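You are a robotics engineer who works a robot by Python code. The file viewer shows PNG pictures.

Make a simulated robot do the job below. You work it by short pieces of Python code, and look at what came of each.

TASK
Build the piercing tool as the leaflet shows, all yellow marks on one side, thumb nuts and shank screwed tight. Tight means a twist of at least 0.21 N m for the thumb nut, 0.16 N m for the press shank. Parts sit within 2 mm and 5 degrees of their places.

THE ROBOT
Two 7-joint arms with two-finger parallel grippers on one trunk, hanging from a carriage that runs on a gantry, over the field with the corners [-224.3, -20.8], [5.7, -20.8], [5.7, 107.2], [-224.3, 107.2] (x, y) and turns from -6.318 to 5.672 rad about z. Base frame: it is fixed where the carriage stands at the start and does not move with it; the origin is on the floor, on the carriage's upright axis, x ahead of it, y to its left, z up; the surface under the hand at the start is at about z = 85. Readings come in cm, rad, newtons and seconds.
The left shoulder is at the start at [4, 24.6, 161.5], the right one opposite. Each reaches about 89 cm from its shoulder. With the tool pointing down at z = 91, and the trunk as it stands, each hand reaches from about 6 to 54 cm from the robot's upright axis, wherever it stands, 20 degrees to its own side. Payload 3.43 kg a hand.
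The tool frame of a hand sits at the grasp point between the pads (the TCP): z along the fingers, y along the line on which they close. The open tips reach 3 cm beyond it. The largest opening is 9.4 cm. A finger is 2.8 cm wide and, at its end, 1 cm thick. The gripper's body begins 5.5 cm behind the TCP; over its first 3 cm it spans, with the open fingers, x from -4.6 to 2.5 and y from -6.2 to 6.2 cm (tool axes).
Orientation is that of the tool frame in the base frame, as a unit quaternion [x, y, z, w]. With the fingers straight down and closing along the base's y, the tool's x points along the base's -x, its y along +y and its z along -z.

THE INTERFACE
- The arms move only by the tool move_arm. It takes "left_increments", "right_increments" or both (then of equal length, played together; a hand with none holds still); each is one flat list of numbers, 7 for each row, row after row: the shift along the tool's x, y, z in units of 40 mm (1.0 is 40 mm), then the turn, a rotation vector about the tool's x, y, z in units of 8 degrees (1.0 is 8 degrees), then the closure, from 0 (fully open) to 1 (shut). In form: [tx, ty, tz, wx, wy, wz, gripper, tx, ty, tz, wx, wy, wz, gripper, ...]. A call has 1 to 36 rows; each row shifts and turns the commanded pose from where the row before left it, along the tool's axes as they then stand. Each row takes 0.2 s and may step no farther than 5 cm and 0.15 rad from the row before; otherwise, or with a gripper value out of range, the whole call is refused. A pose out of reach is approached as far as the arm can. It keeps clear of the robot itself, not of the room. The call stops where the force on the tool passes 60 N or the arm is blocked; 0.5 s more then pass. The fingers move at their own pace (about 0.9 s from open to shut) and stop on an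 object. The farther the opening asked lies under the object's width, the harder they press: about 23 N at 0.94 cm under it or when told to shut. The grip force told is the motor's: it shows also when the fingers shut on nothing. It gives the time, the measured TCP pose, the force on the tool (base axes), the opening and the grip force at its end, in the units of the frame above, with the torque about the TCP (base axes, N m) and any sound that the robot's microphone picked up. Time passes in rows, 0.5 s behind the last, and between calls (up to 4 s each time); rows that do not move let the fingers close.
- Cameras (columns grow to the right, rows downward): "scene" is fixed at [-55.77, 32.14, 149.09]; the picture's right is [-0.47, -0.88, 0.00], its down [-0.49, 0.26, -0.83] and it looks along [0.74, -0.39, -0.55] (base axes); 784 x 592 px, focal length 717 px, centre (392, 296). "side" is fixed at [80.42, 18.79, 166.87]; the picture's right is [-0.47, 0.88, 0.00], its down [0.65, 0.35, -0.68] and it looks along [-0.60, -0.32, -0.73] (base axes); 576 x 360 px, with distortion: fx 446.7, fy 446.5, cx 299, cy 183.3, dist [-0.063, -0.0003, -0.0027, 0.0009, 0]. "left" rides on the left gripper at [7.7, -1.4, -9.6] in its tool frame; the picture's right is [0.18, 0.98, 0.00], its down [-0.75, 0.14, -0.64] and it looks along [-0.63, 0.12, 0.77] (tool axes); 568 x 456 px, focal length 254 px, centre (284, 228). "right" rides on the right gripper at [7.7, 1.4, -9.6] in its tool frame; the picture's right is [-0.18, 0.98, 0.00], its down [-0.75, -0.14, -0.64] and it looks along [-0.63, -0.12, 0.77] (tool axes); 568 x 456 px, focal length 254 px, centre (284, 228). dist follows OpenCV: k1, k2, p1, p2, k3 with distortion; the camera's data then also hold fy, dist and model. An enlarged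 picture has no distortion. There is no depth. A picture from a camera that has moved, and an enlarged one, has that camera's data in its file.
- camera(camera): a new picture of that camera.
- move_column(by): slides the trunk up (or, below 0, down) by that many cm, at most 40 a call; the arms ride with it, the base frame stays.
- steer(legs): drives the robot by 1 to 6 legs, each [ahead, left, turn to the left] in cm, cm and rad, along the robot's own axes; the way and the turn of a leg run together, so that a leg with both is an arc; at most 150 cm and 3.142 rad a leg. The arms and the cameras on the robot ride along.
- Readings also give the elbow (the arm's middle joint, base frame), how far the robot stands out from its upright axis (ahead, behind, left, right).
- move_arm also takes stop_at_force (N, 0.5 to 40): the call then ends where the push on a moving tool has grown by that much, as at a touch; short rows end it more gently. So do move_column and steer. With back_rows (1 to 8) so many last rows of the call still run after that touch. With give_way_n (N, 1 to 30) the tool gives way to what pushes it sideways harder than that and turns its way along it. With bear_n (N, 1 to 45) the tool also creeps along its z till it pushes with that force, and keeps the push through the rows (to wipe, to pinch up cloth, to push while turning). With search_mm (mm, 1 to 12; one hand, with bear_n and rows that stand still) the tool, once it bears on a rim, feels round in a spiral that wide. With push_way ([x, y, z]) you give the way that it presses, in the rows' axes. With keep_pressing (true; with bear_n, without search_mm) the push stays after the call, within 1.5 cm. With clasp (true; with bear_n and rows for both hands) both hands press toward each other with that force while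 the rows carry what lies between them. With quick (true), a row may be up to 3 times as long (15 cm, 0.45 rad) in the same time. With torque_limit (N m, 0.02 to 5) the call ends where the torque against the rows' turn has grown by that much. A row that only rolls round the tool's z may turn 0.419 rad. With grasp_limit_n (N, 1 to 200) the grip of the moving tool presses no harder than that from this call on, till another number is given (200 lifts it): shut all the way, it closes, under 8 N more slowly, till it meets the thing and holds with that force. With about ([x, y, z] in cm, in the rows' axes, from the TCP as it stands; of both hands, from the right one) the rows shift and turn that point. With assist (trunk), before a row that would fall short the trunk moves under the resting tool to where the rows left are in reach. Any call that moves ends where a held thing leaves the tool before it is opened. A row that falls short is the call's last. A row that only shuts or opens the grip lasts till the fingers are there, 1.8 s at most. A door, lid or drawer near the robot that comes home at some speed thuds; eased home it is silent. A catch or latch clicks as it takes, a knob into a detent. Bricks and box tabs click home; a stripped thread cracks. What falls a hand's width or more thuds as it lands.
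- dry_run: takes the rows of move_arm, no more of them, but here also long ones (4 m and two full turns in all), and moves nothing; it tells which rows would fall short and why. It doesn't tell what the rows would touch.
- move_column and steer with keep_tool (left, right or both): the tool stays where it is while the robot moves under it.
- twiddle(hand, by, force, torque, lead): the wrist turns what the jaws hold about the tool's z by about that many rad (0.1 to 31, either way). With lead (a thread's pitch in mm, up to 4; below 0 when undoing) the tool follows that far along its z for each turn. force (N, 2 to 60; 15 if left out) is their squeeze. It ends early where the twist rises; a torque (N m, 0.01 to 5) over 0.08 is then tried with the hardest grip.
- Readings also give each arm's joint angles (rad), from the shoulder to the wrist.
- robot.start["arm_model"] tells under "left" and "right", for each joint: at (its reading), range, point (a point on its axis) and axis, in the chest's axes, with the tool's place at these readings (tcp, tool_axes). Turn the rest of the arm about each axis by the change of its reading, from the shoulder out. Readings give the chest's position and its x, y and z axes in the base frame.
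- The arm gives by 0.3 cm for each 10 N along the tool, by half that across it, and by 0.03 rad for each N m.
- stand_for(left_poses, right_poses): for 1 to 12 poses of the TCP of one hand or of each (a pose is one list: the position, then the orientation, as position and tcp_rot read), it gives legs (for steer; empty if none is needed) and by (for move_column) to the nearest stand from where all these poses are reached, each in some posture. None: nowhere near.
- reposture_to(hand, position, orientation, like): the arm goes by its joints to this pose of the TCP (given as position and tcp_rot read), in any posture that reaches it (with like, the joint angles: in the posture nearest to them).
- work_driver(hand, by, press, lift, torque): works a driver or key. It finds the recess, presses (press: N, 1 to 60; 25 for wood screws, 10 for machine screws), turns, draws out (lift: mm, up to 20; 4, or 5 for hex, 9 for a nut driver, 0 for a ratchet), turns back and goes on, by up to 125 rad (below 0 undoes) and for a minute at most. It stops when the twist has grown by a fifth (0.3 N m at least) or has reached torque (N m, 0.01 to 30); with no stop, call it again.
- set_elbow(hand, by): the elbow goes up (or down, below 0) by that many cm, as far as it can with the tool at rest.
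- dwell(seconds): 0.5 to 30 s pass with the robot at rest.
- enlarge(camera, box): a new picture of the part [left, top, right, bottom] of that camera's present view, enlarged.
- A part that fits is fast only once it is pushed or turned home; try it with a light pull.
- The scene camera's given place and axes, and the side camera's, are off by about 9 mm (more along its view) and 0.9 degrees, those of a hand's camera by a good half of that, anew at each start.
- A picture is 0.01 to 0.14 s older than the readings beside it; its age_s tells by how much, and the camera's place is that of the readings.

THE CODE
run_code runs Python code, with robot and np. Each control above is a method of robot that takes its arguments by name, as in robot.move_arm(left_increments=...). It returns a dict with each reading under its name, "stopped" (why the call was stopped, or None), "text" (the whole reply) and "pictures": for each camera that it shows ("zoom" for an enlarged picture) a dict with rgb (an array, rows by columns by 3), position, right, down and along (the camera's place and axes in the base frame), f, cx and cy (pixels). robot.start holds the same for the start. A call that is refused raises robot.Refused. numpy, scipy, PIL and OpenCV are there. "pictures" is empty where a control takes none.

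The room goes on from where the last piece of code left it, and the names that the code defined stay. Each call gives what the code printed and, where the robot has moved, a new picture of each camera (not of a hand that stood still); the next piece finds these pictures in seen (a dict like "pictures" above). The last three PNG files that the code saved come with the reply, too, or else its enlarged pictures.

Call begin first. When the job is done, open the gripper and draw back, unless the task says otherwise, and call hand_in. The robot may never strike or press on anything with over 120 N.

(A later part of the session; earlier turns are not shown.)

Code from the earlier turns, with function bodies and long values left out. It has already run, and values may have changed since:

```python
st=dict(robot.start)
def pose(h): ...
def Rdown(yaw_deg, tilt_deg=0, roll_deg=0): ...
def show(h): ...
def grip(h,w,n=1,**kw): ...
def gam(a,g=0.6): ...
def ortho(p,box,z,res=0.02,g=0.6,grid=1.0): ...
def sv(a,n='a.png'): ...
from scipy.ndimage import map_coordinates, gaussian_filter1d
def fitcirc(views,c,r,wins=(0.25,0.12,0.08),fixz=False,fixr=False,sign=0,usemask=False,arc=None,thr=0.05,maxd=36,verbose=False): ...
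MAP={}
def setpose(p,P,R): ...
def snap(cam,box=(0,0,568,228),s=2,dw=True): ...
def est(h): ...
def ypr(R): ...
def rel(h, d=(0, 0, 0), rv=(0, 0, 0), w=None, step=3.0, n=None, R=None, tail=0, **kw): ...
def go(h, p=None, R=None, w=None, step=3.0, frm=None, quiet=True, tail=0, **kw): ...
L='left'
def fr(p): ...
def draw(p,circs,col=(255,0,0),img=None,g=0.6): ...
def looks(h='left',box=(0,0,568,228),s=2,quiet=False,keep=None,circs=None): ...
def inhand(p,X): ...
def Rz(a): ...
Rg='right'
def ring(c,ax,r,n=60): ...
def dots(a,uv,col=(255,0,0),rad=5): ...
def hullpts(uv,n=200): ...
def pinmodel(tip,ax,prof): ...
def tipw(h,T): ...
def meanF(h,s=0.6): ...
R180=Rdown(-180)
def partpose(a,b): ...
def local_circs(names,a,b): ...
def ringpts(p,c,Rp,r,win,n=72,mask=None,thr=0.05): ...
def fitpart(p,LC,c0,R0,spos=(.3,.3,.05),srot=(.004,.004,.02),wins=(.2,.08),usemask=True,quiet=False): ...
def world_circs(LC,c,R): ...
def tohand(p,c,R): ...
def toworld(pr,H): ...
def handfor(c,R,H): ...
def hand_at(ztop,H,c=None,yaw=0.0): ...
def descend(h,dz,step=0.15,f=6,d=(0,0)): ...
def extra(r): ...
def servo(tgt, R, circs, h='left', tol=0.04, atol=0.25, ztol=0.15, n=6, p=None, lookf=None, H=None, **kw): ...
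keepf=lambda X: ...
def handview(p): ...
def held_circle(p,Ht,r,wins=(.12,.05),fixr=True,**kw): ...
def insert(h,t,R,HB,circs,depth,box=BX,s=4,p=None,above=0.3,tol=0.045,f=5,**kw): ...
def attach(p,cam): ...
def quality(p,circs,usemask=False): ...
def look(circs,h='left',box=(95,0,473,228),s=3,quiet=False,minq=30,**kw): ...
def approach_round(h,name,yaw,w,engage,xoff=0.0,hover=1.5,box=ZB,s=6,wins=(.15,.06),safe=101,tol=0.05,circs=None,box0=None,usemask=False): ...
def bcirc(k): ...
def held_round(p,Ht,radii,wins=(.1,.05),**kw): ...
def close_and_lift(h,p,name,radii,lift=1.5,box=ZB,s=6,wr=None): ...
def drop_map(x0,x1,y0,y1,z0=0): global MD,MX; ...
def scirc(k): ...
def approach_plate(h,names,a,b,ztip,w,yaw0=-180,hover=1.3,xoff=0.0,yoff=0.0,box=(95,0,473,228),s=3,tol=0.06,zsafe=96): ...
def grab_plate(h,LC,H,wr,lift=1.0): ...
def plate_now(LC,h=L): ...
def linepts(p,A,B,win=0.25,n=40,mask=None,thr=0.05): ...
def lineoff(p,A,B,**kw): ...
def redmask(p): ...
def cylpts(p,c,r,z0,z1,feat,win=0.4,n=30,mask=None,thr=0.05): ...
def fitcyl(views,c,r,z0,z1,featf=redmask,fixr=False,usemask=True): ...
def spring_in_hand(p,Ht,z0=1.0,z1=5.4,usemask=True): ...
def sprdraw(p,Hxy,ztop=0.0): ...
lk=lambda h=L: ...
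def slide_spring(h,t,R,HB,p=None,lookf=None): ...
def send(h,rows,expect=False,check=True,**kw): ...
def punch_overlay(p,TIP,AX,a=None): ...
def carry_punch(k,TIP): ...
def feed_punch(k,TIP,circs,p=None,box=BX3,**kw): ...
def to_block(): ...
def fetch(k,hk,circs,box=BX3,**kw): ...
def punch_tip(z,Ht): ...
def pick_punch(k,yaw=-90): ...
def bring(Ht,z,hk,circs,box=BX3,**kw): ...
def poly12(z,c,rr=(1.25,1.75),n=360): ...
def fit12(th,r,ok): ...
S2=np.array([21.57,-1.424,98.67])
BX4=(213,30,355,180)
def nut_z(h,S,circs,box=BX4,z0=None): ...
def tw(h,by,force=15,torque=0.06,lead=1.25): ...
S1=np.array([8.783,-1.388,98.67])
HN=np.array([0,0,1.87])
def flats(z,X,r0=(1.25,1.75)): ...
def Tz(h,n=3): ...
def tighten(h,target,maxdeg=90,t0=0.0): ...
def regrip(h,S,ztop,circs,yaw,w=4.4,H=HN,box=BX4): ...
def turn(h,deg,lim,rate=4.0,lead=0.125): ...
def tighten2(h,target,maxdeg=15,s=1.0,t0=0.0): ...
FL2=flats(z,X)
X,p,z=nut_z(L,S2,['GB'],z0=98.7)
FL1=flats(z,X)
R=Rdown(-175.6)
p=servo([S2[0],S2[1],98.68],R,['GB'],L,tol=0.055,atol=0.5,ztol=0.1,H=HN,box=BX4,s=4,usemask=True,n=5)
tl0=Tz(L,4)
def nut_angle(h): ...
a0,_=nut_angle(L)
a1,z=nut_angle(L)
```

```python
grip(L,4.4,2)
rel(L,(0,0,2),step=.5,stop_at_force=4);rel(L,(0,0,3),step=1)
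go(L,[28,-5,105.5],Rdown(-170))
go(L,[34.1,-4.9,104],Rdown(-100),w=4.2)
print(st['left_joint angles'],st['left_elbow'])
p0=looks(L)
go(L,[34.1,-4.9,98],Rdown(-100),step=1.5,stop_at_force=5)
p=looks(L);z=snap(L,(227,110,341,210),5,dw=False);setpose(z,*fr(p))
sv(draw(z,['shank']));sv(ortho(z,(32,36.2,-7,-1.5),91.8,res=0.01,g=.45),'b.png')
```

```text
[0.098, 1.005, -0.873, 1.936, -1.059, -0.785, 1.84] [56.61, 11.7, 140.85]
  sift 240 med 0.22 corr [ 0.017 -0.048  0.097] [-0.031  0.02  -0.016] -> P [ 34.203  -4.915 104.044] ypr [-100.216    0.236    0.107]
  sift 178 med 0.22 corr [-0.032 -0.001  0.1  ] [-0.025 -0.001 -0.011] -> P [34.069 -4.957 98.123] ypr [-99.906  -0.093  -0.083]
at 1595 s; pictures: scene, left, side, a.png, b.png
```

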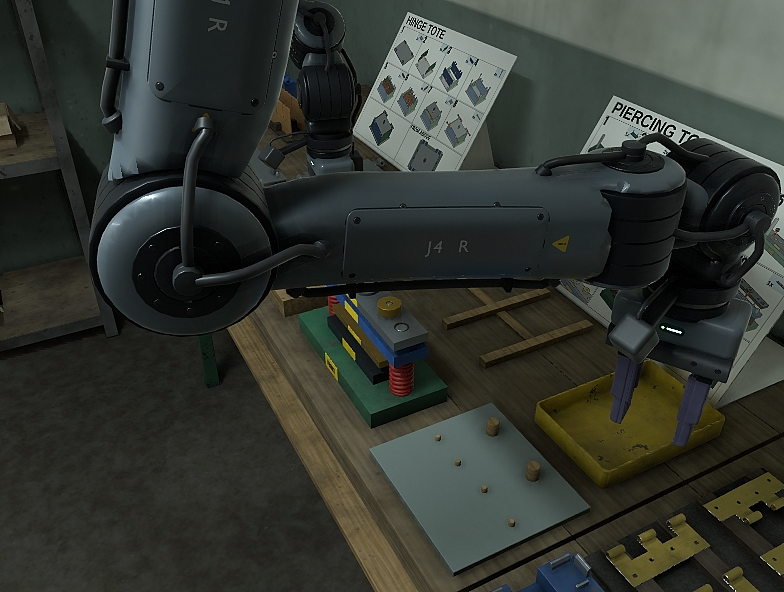

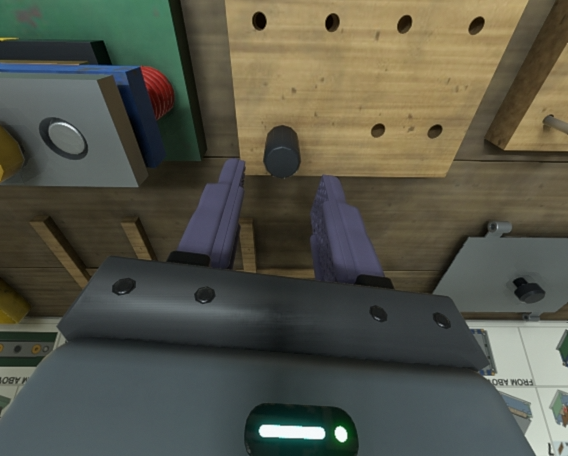

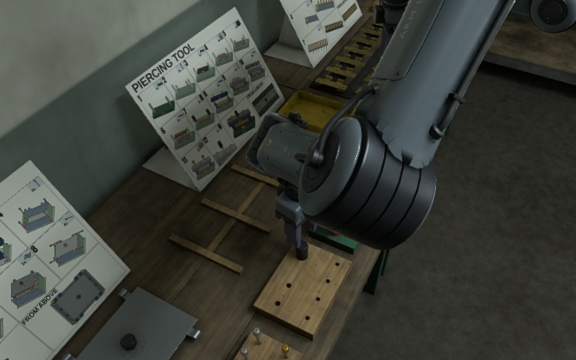

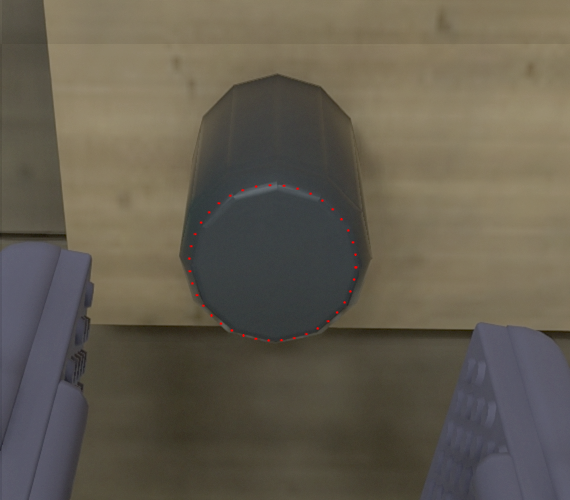

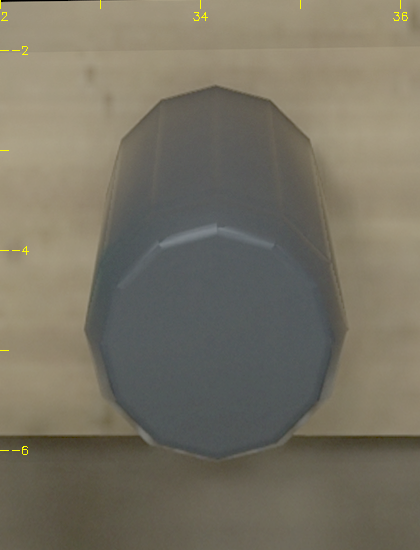

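```python
def outline(z,c,half,rr=(1.05,1.55),chan='rb'):
    th,rs,a=poly12(z,c,rr)
    f=a[...,0]-a[...,2] if chan=='rb' else a.sum(-1)
    g=gaussian_filter1d(f,2,axis=1,order=1,mode='nearest');r=rs[(g if chan=='rb' else abs(g)).argmax(1)]
    d=z['C'][:2]-np.array(c[:2]);ok=half*np.cos(th-np.arctan2(d[1],d[0]))>0.25
    return fit12(th,r,ok)
for v in (z,p0):
    print('foot',outline(v,[34.17,-4.92,88.0],1,chan='l'),'foot rb',outline(v,[34.17,-4.92,88.0],1))
print(fitcirc([z,p0],[34.17,-4.92,91.8],1.1,wins=(.08,.05)))
print(fitcirc([z],[34.17,-4.92,91.8],1.1,wins=(.08,.05),fixz=True))
sv(ortho(z,(32,36.2,-7,-2.5),88.0,res=0.01,g=.45));sv(ortho(p0,(32,36.2,-7,-2.5),91.8,res=0.01,g=.45),'b.png')
```

```text
foot (np.float64(15.32712100910988), array([ 1.306, -0.01 ,  0.012]), np.float64(0.00164794487221432)) foot rb (np.float64(15.495005827836751), array([ 1.264, -0.015,  0.027]), np.float64(0.002406226192091014))
foot (np.float64(15.445271320883855), array([ 1.294, -0.015,  0.016]), np.float64(0.004539644827225165)) foot rb (np.float64(15.568198402946878), array([ 1.181, -0.022,  0.058]), np.float64(0.00615182559142767))
(array([34.16 , -4.939, 91.773,  1.151]), (119, 126, 0.0124))
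(array([34.164, -4.924, 91.8  ,  1.148]), (52, 55, 0.0092))
at 1595 s; pictures: a.png, b.png
```

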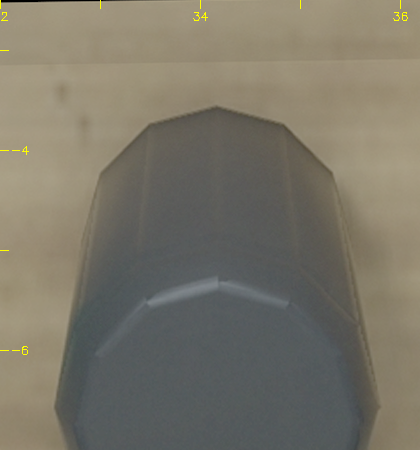

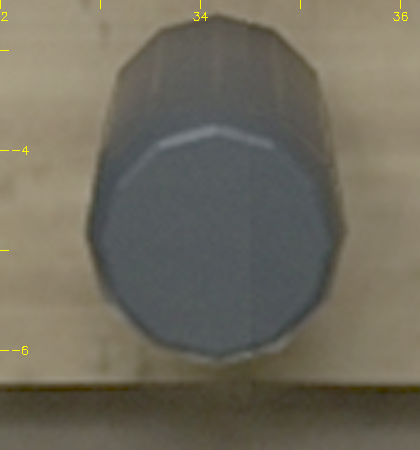

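```python
SH=np.array([34.16,-4.915,91.8]);R=Rdown(-104.6);Hp=np.array([0,0,3.])
go(L,SH+[0,0,1.0+3],R,frm=fr(p),step=1,stop_at_force=4)
lf=lambda:looks(L,quiet=True)
p=servo(SH+[0,0,1.0],R,None,L,tol=0.12,atol=0.3,ztol=0.3,H=Hp,lookf=lf,n=6)
t=SH-[0,0,2.6];rel(L,t-p['P']-p['Rt'].apply(Hp),R=p['Rt'],step=0.5,stop_at_force=4)
p=servo(t,R,None,L,tol=0.04,atol=0.55,ztol=0.1,H=Hp,lookf=lf,n=6)
Ht=inhand(p,SH);Hf=inhand(p,SH-[0,0,3.8]);print('top',Ht,'foot',Hf,ypr(p['Rt']))
z0=snap(L,(227,135,341,255),5,dw=False);setpose(z0,*fr(p))
grip(L,0,2);show(L);assert 2.4<st['left_grip_width']<2.8
rel(L,(0,0,2.0),step=0.3,stop_at_force=6)
print(meanF(L))
z1=snap(L,(227,135,341,255),5)
sv(np.hstack([gam(z0['rgb'],.5),gam(z1['rgb'],.5)]))
```

```text
servo err [-0.026 -0.011  0.099] [ 0.003 -0.008 -0.314]
   servo err [-0.037 -0.013 -0.002] [ 0.045 -0.011  0.188]
   servo err [ 0.047 -0.059 -0.129] [ 0.063 -0.005  0.183]
   servo err [-0.045 -0.011 -0.025] [ 0.038 -0.011  0.19 ]
   servo err [-0.034 -0.01   0.069] [ 0.012 -0.018  0.198]
top [-0.019 -0.031  0.331] foot [-0.018 -0.03   4.131] [-104.798   -0.016   -0.015]
left t 1603.5 p [34.09 -4.97 92.17] ypr [-104.793    0.       0.   ] F [-0.2, 0.1, -0.5] T [0.0, -0.02, 0.01] w 2.6 gf 23.0 stop None
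[ 0.5  0.2 -3. ]
at 1606 s; pictures: scene, left, side, a.png
```

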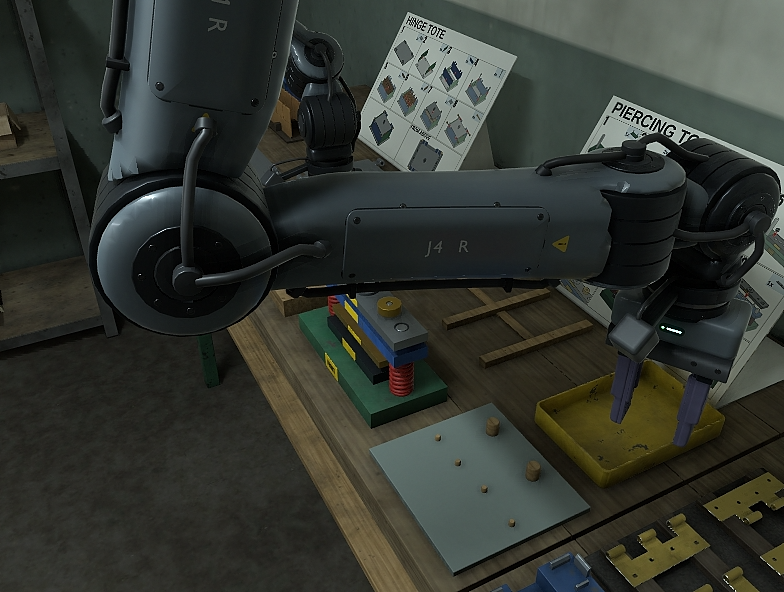

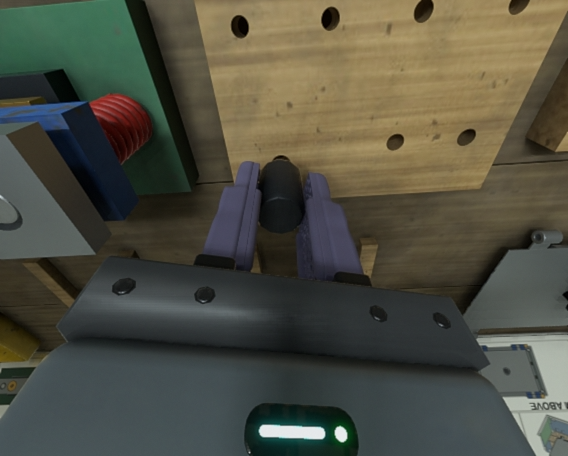

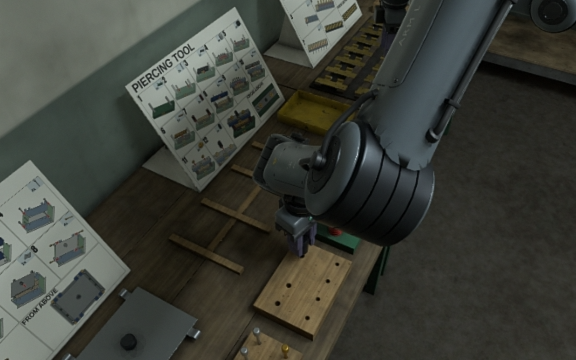

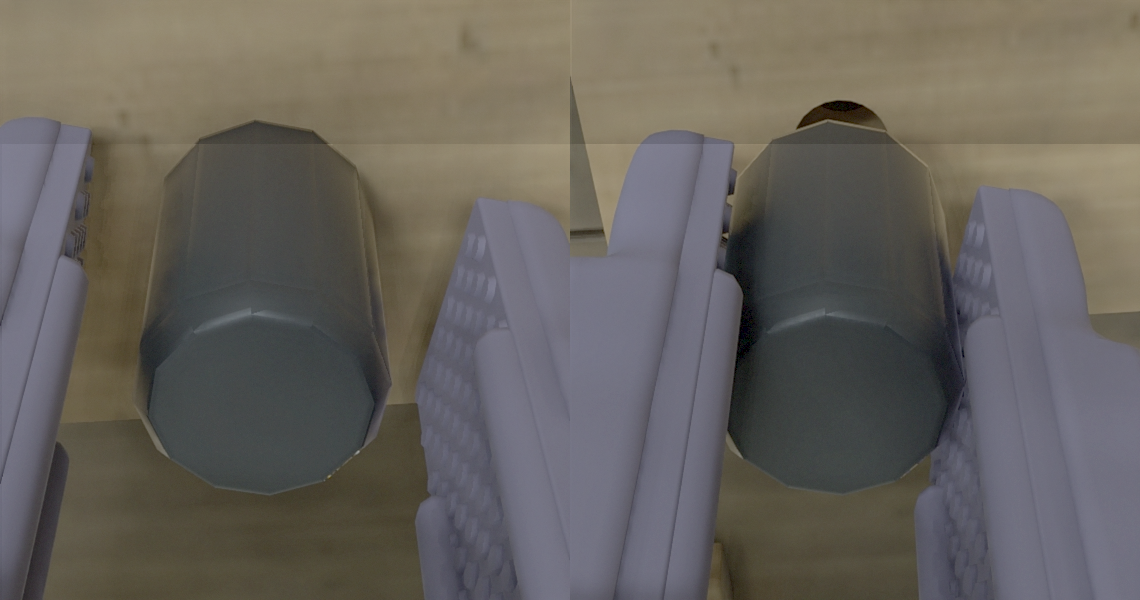

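```python
HF=np.array([-0.018,-0.005,4.131])
P,R=est(L);rel(L,(0,0,106.5-P[2]),step=1.5,stop_at_force=5)
go(L,[24,-7,106.5],Rdown(-150))
BH=np.array([15.185,-1.385,97.63])
go(L,BH+[0,0,4.6]-R180.apply(HF),R180)
print(st['left_joint angles'],st['left_elbow'])
p=snap(L,(213,20,355,200),4)
for c in ([*BH,.63],[*BH,1.8],[*S2[:2],98.68,.437]): print(fitcirc([p],c[:3],c[3],wins=(.2,.06),fixz=True,usemask=True))
sv(draw(p,['boss','boss_h',np.r_[S2[:2],98.68,.437]]))
sv(gam(robot.enlarge(camera='scene',box=[300,230,440,360])['pictures']['zoom']['rgb'],.6),'b.png')
sv(gam(robot.enlarge(camera='side',box=[300,130,420,230])['pictures']['zoom']['rgb'],.6),'c.png')
```

```text
[0.757, 0.529, -1.707, 1.97, -1.299, -0.859, 1.367] [44.02, -5.23, 137.94]
(array([15.183, -1.392, 97.63 ,  0.632]), (72, 72, 0.0011))
(array([15.182, -1.392, 97.63 ,  1.788]), (42, 42, 0.002))
(array([21.596, -1.451, 98.68 ,  0.296]), (72, 72, 0.0012))
at 1616 s; pictures: scene, left, side, a.png, b.png, c.png
```

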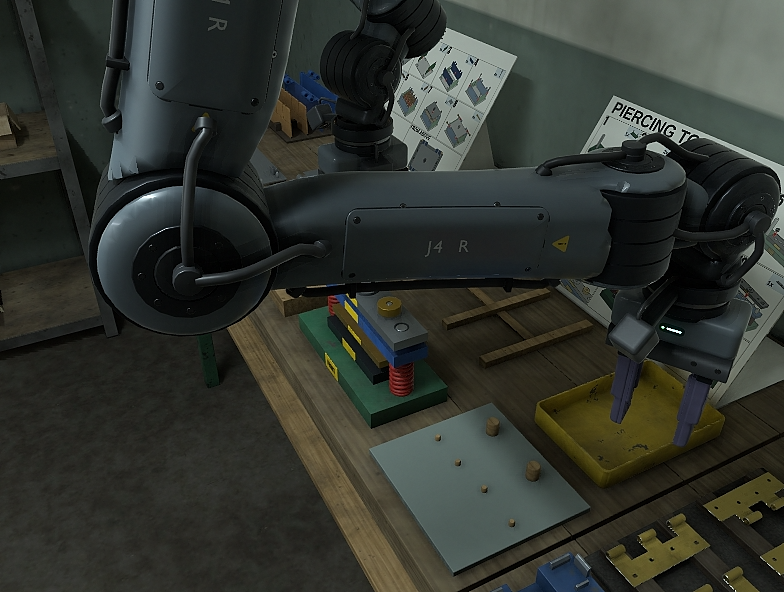

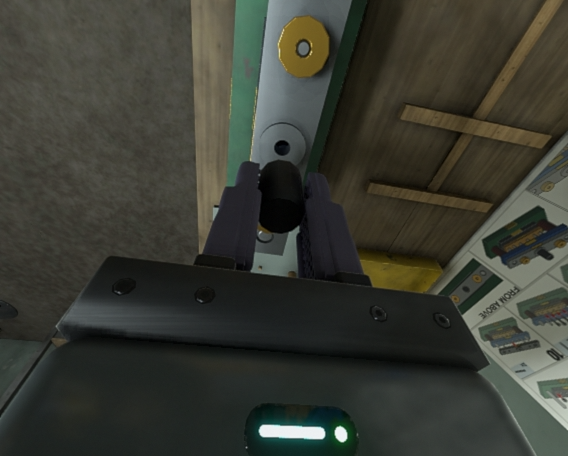

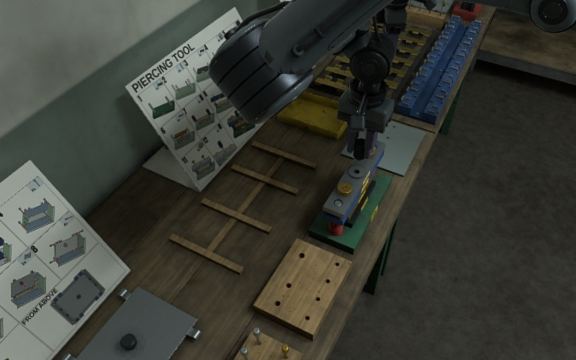

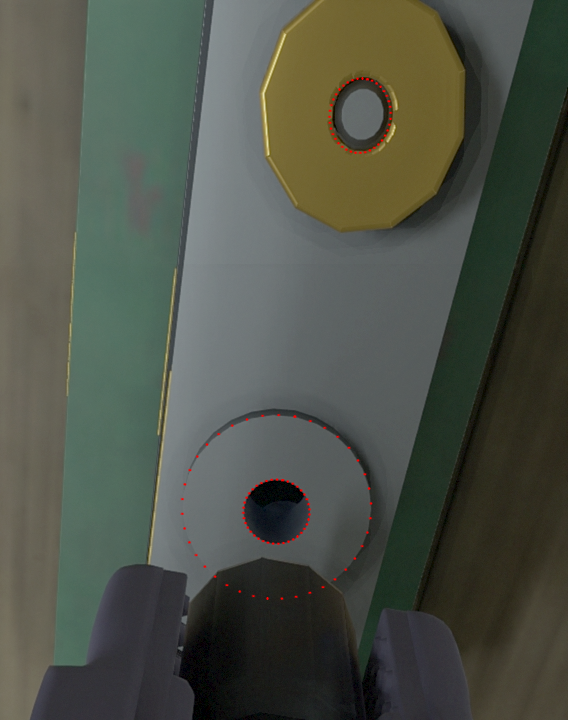

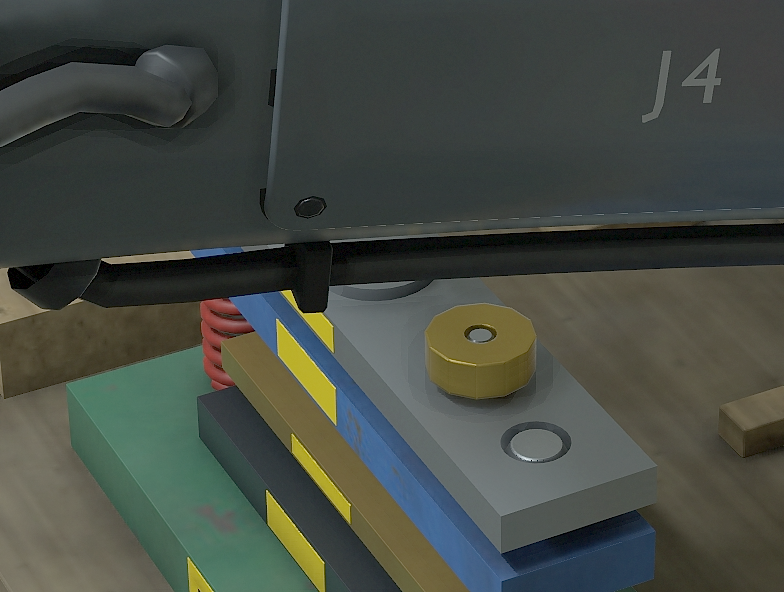

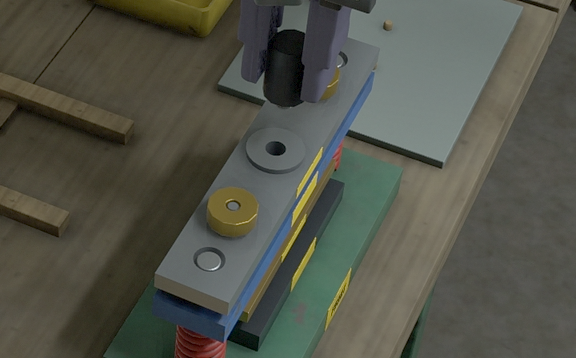

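```python
BH=np.array([15.183,-1.392,97.63]);MAP['s2t']=np.array([21.596,-1.451,98.68,.296]);MAP['boss']=np.r_[BH,1.79]
BX5=(213,20,355,200)
p=servo(BH+[0,0,1.9],R180,['s2t','boss'],L,tol=0.04,atol=0.3,ztol=0.2,H=HF,box=BX5,s=4,usemask=True,wins=(.12,.05),n=8)
b=p['P']+p['Rt'].apply(HF)
r,P,Rt=descend(L,b[2]-BH[2],0.07,f=3)
p=look(['s2t'],box=BX5,s=4,usemask=True,wins=(.12,.05));print('foot rel. boss',p['P']+p['Rt'].apply(HF)-BH,ypr(p['Rt']))
z1b=snap(L,(227,135,341,255),5,dw=False)
sv(np.hstack([gam(z1['rgb'],.5),gam(z1b['rgb'],.5)]))
sv(gam(robot.enlarge(camera='side',box=[320,140,400,200])['pictures']['zoom']['rgb'],.6),'c.png')
```

```text
servo err [ 0.131 -0.103 -2.769] [0.135 0.015 0.085]
   servo err [-0.042  0.101  0.124] [0.095 0.1   0.046]
   servo err [-0.042 -0.02  -0.001] [0.1   0.116 0.105]
   servo err [-0.042 -0.023 -0.   ] [0.099 0.116 0.109]
   servo err [0.012 0.068 0.06 ] [0.094 0.048 0.071]
   servo err [-0.046 -0.035 -0.04 ] [0.089 0.07  0.048]
   servo err [0.02  0.043 0.003] [0.089 0.061 0.055]
   servo err [-0.024 -0.074 -0.   ] [0.071 0.051 0.066]
   servo err [ 0.037  0.067 -0.013] [0.091 0.024 0.073]
   >> stopped in row 18 (left hand): the force on the 
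  down: stop True P [ 15.115  -1.339 102.449] ypr [179.946   0.096   0.275] F [ 0.6  1.5 -2.3] T [-0.12, -0.03, -0.04]
  loc 1 circles, inl 72/72 corr [ 0.05  -0.047  0.001] [-0.003 -0.003 -0.004] -> P [ 15.165  -1.385 102.451] ypr [179.945   0.098   0.276]
foot rel. boss [-0.029 -0.008  0.69 ] [179.945   0.098   0.276]
at 1630 s; pictures: scene, left, side, a.png, c.png
```

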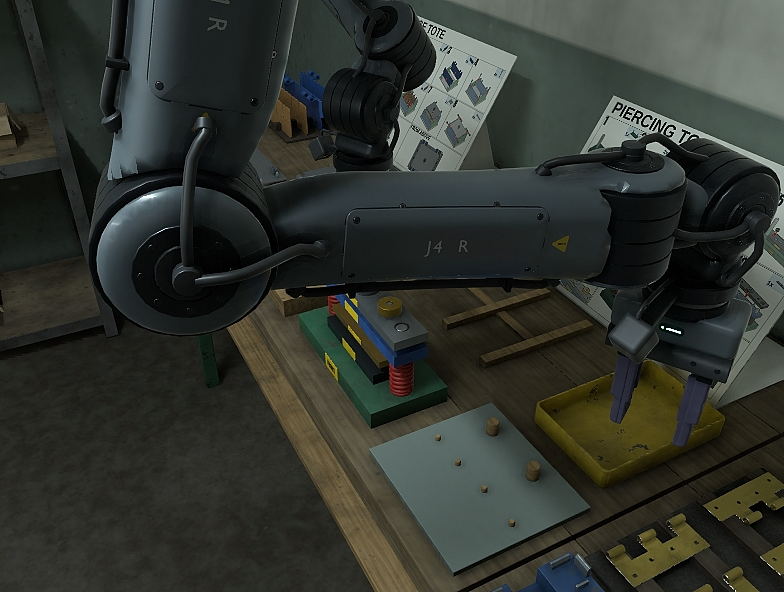

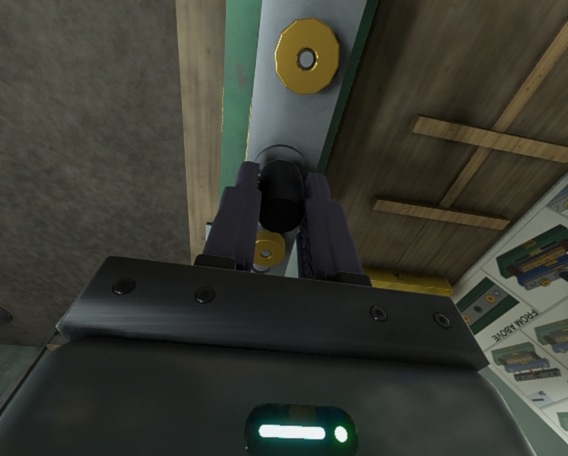

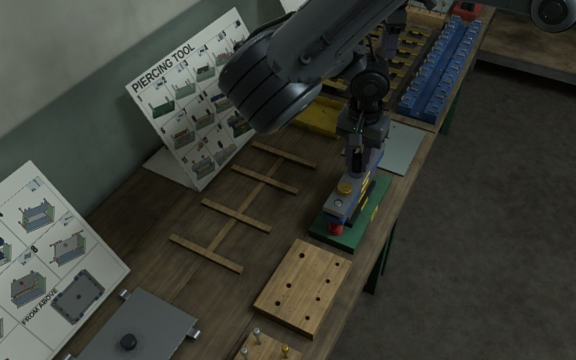

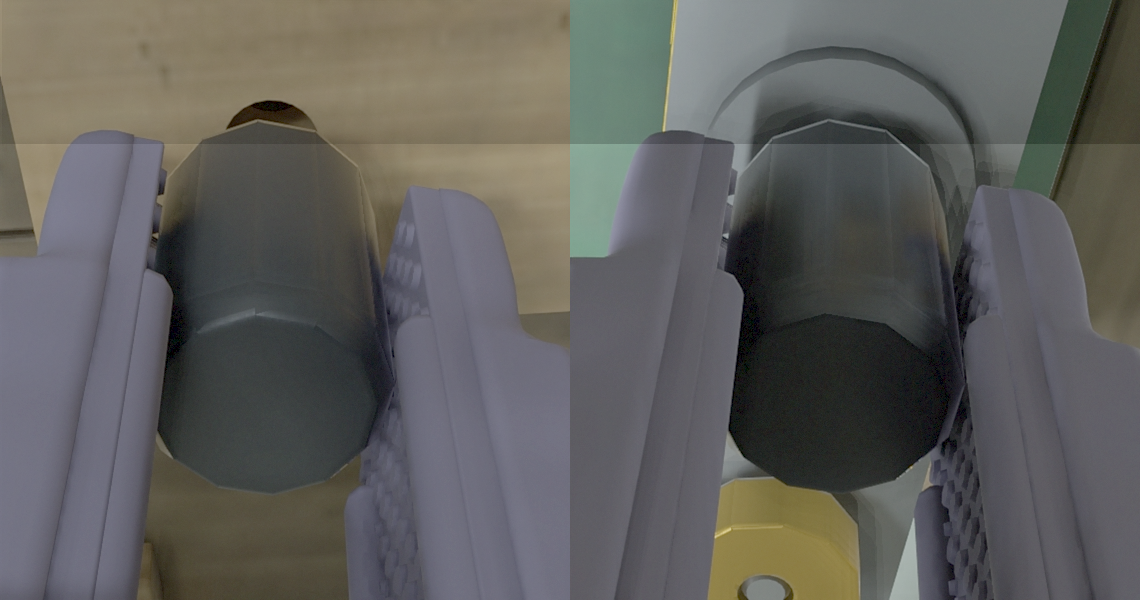

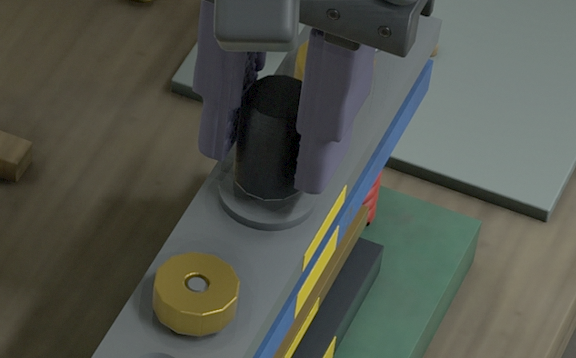

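```python
r=turn(L,140,0.12,rate=5,lead=0.175)
print(meanF(L))
r=rel(L,(0,0,0.25),step=0.05,stop_at_force=3,expect=True);print(r['stopped'],meanF(L),est(L)[0])
sv(gam(robot.enlarge(camera='side',box=[320,140,400,200])['pictures']['zoom']['rgb'],.6),'c.png')
```

```text
turn: None yaw 40.0 T [-0.15, 0.0, 0.03] F [-2.7, 0.8, -3.4] w 2.6 q7 -0.991
[-2.4  1.6 -2.9]
   >> stopped in row 3 (left hand): the force on the t
stopped in row 3 (left hand): the force on the tool changed by as much as was asked; the commanded pose now lies on the row's line, as far along as the tool got [-1.9  1.3 -2.8] [ 15.134  -1.443 102.37 ]
at 1638 s; pictures: scene, left, side, c.png
```

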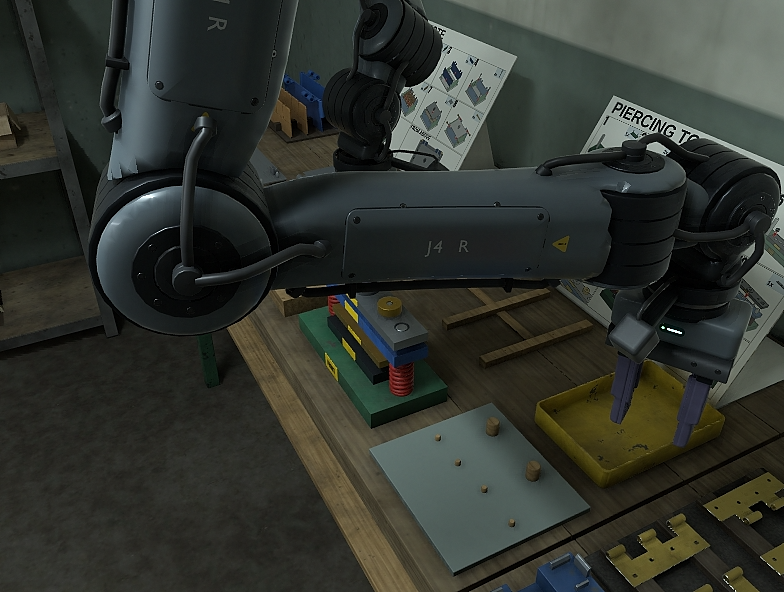

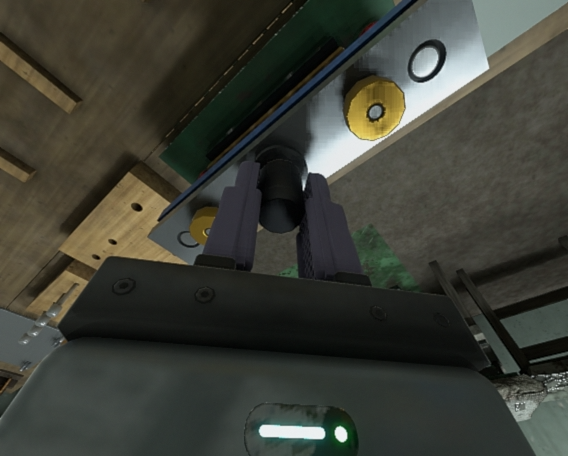

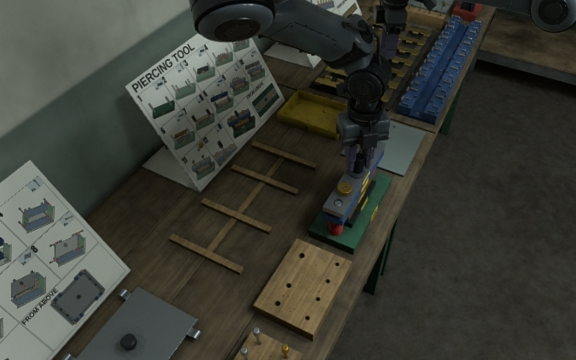

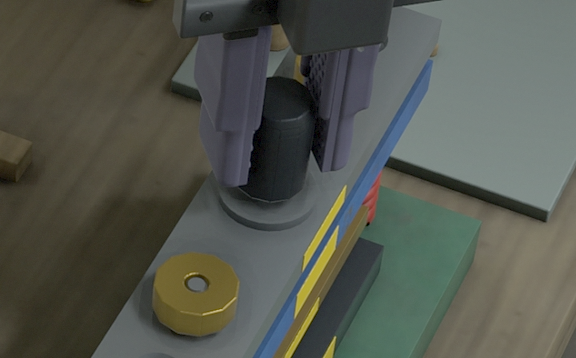

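```python
print(st['left_elbow'],st['left_joint angles'])
r=tw(L,16.5,lead=1.75)
print(st['left_elbow'])
sv(gam(robot.enlarge(camera='side',box=[320,140,400,200])['pictures']['zoom']['rgb'],.6),'c.png')
```

```text
[38.62, -12.33, 143.54] [1.086, 0.346, -2.236, 1.883, -0.871, -0.677, -0.991]
TW None | fingers rolled: 16.493 | strokes: 7 | t 1695.2 w 4.14 q [0.948, 0.419, -2.061, 1.852, -0.981, -0.752, -1.892]
    [ 15.055  -1.333 101.901] [-6.022 -0.848 -0.31 ]
[40.36, -9.57, 140.91]
at 1695 s; pictures: scene, left, side, c.png
```

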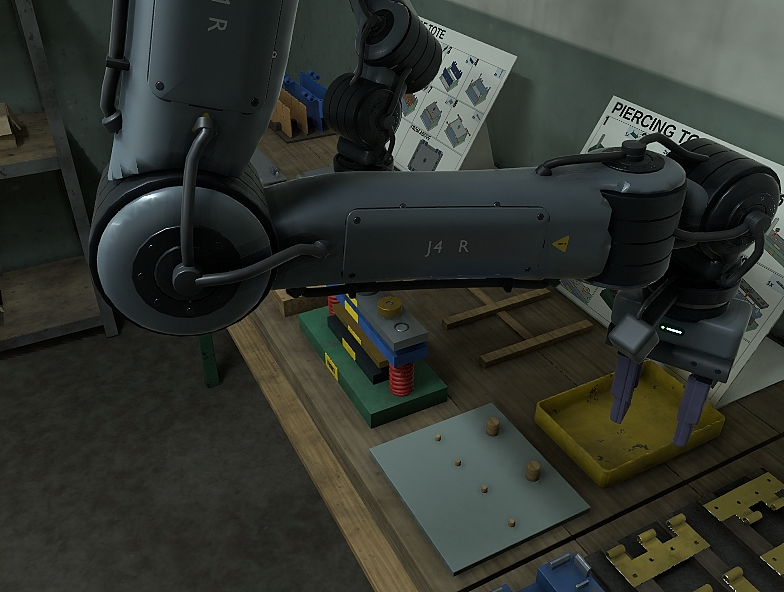

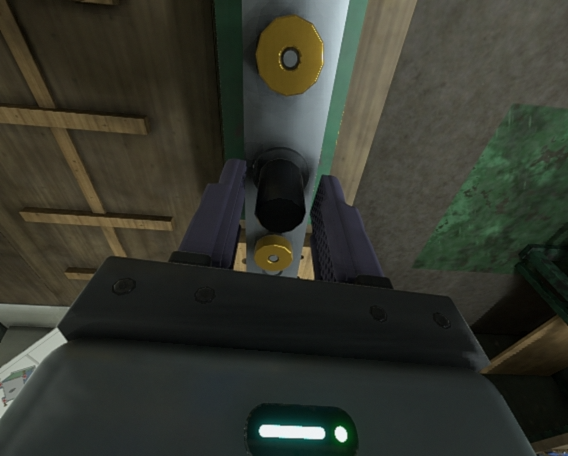

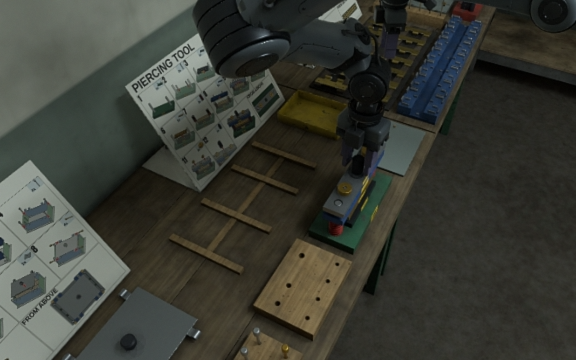

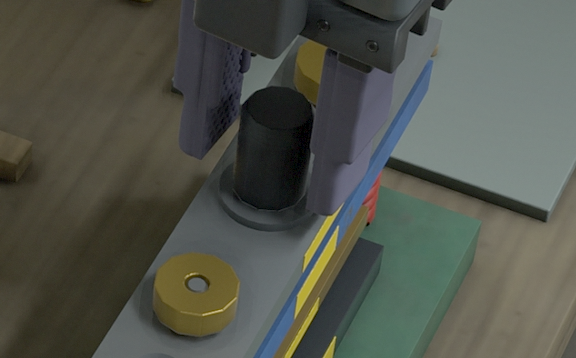

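```python
MAP['s1t']=np.array([8.783,-1.388,98.67,.296])
p=look(['s1t','boss'],box=BX5,s=4,usemask=True,wins=(.15,.05))
z=snap(L,(227,135,341,255),5,dw=False);setpose(z,*fr(p))
print(fitcirc([z],[*BH[:2],101.6],1.15,wins=(.12,.05),fixz=True,fixr=True))
p=servo(BH+[0,0,0.16],Rdown(-6),['s1t','boss'],L,tol=0.06,atol=0.4,ztol=0.15,H=HF,box=BX5,s=4,usemask=True,wins=(.15,.05),n=4,p=p)
r=tw(L,9,lead=1.75)
sv(gam(robot.enlarge(camera='side',box=[320,140,400,200])['pictures']['zoom']['rgb'],.6),'c.png')
```

```text
loc 2 circles, inl 84/99 corr [0.088 0.015 0.006] [-0.    -0.003 -0.006] -> P [ 15.143  -1.316 101.908] ypr [-6.028 -0.851 -0.31 ]
(array([ 15.144,  -1.312, 101.6  ,   1.15 ]), (47, 66, 0.0164))
   servo err [-0.036 -0.041  0.013] [0.398 0.814 0.03 ]
   servo err [ 0.024 -0.053 -0.027] [0.006 0.085 0.083]
TW the twist at the wrist rose to the torque asked for | fingers rolled: 5.585 | strokes: 4 | stopped: the twist at the wrist rose to the torque asked for | t 1730.1 w 4.15 q [0.634, 0.538, -1.651, 1.824, -1.131, -0.902, -0.63]
    [ 15.127  -1.344 101.749] [80.22  -0.321 -0.403]
at 1730 s; pictures: scene, left, side, c.png
```

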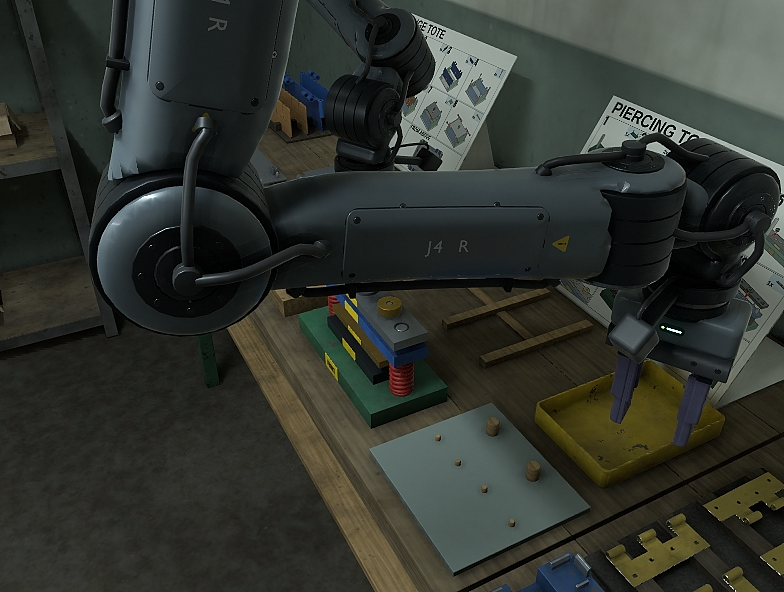

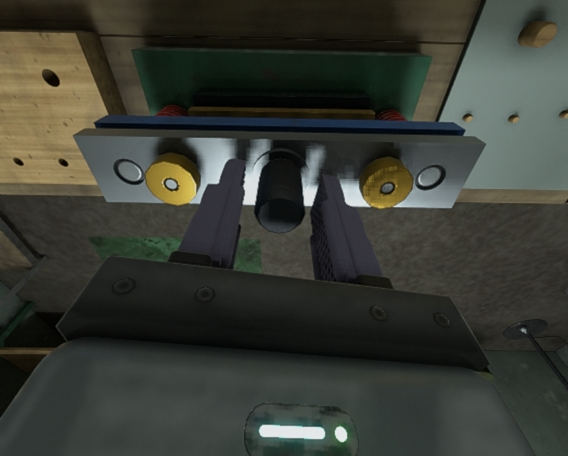

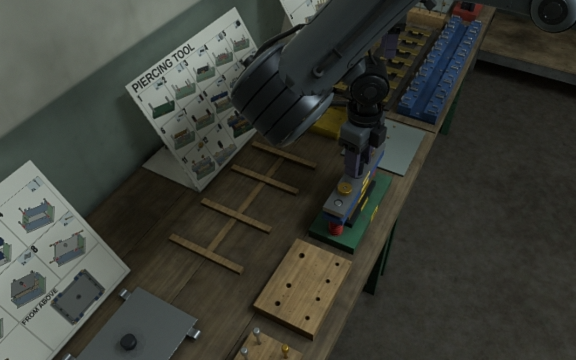

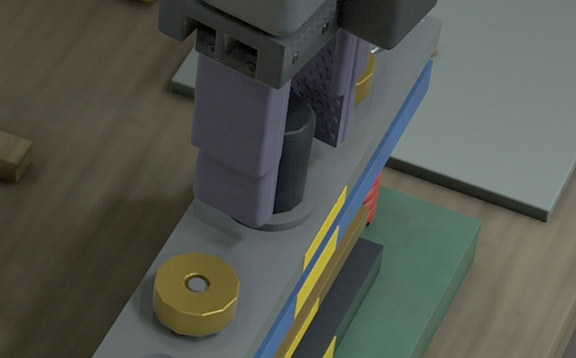

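```python
for y in (130,180):
    go(L,BH+[0,0,HF[2]+0.03],Rdown(y))
p=servo(BH,R180,['s2t','boss'],L,tol=0.055,atol=0.4,ztol=0.15,H=HF,box=BX5,s=4,usemask=True,wins=(.12,.05),n=5)
zs0=snap(L,(227,135,341,255),5,dw=False);setpose(zs0,*fr(p))
tl0=Tz(L,4);print('zero',tl0)
grip(L,0,2);print(st['left_grip_width'],st['left_wrist_torque'],meanF(L))
def tighten3(h,target,maxdeg,t0=0.0):
    tot=0;v=[0,0,0]
    while tot<maxdeg and np.mean(v[-3:])<target:
        s=3.0 if np.mean(v[-2:])<target-0.03 else 1.5
        r=send(h,[[0,0,0.175*s/360/4,0,0,s/8,1.0]],check=False);tot+=s;v.append(st[h+'_wrist_torque'][2]-t0)
        print('%.1f:%.2f'%(tot,v[-1]),end='  ')
    print('\n  yaw %.1f'%ypr(pose(h)[1])[0],st[h+'_ft_force'],st[h+'_grip_width'],st[h+'_joint angles'][6]);return v
v=tighten3(L,0.24,130,tl0)
zs1=snap(L,(227,135,341,255),5)
sv(np.hstack([gam(zs0['rgb'],.45),gam(zs1['rgb'],.45)]))
```

```text
servo err [ 0.015  0.05  -0.031] [ 0.074 -0.088 -0.004]
zero -0.010000000000000002
2.6 [-0.03, 0.0, -0.04] [0.7 1.  0.3]
3.0:0.21  6.0:0.23  7.5:0.22  9.0:0.28  
  yaw 171.5 [0.1, -0.6, 0.6] 2.6 0.698
at 1741 s; pictures: scene, left, side, a.png
```

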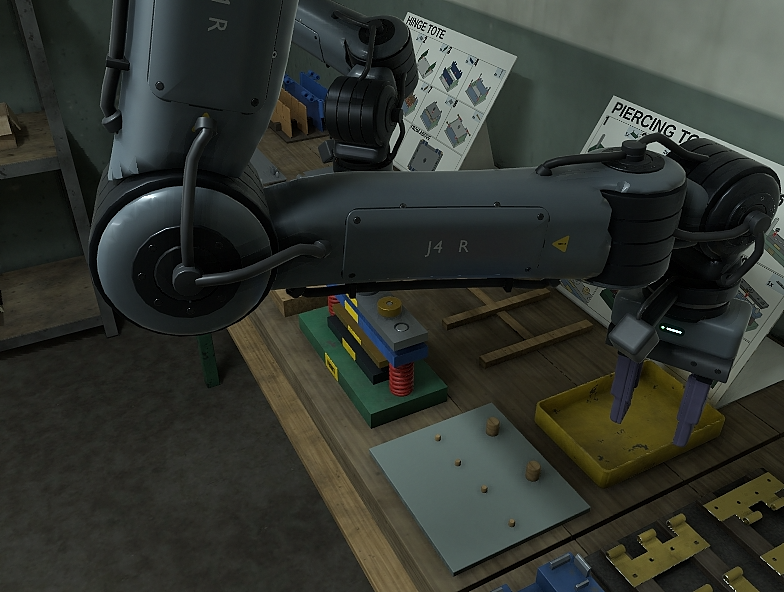

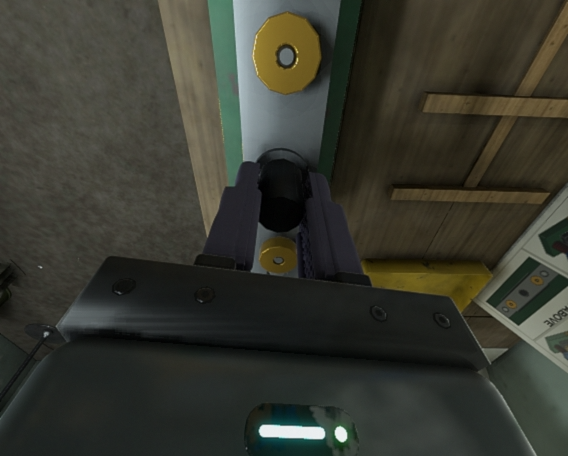

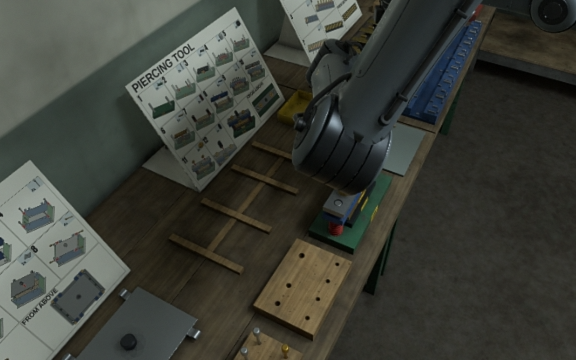

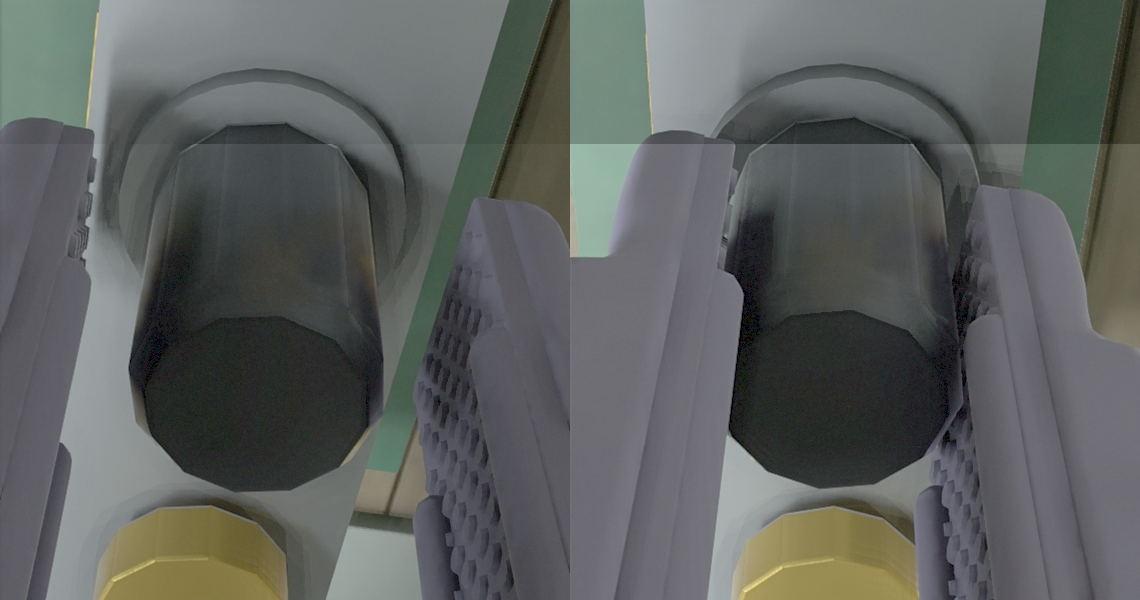

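```python
v=[]
for i in range(10):
    send(L,[[0,0,0,0,0,2/8,1.0]],check=False);v.append(round(st['left_wrist_torque'][2]-tl0,2))
    if len(v)>=4 and np.mean(v[-4:])>0.265: break
print(v,ypr(pose(L)[1]))
zs2=snap(L,(227,135,341,255),5)
sv(np.hstack([gam(zs1['rgb'],.45),gam(zs2['rgb'],.45)]))
```

```text
[np.float64(0.25), np.float64(0.29), np.float64(0.31), np.float64(0.29)] [163.561  -0.064   0.357]
at 1743 s; pictures: scene, left, side, a.png
```

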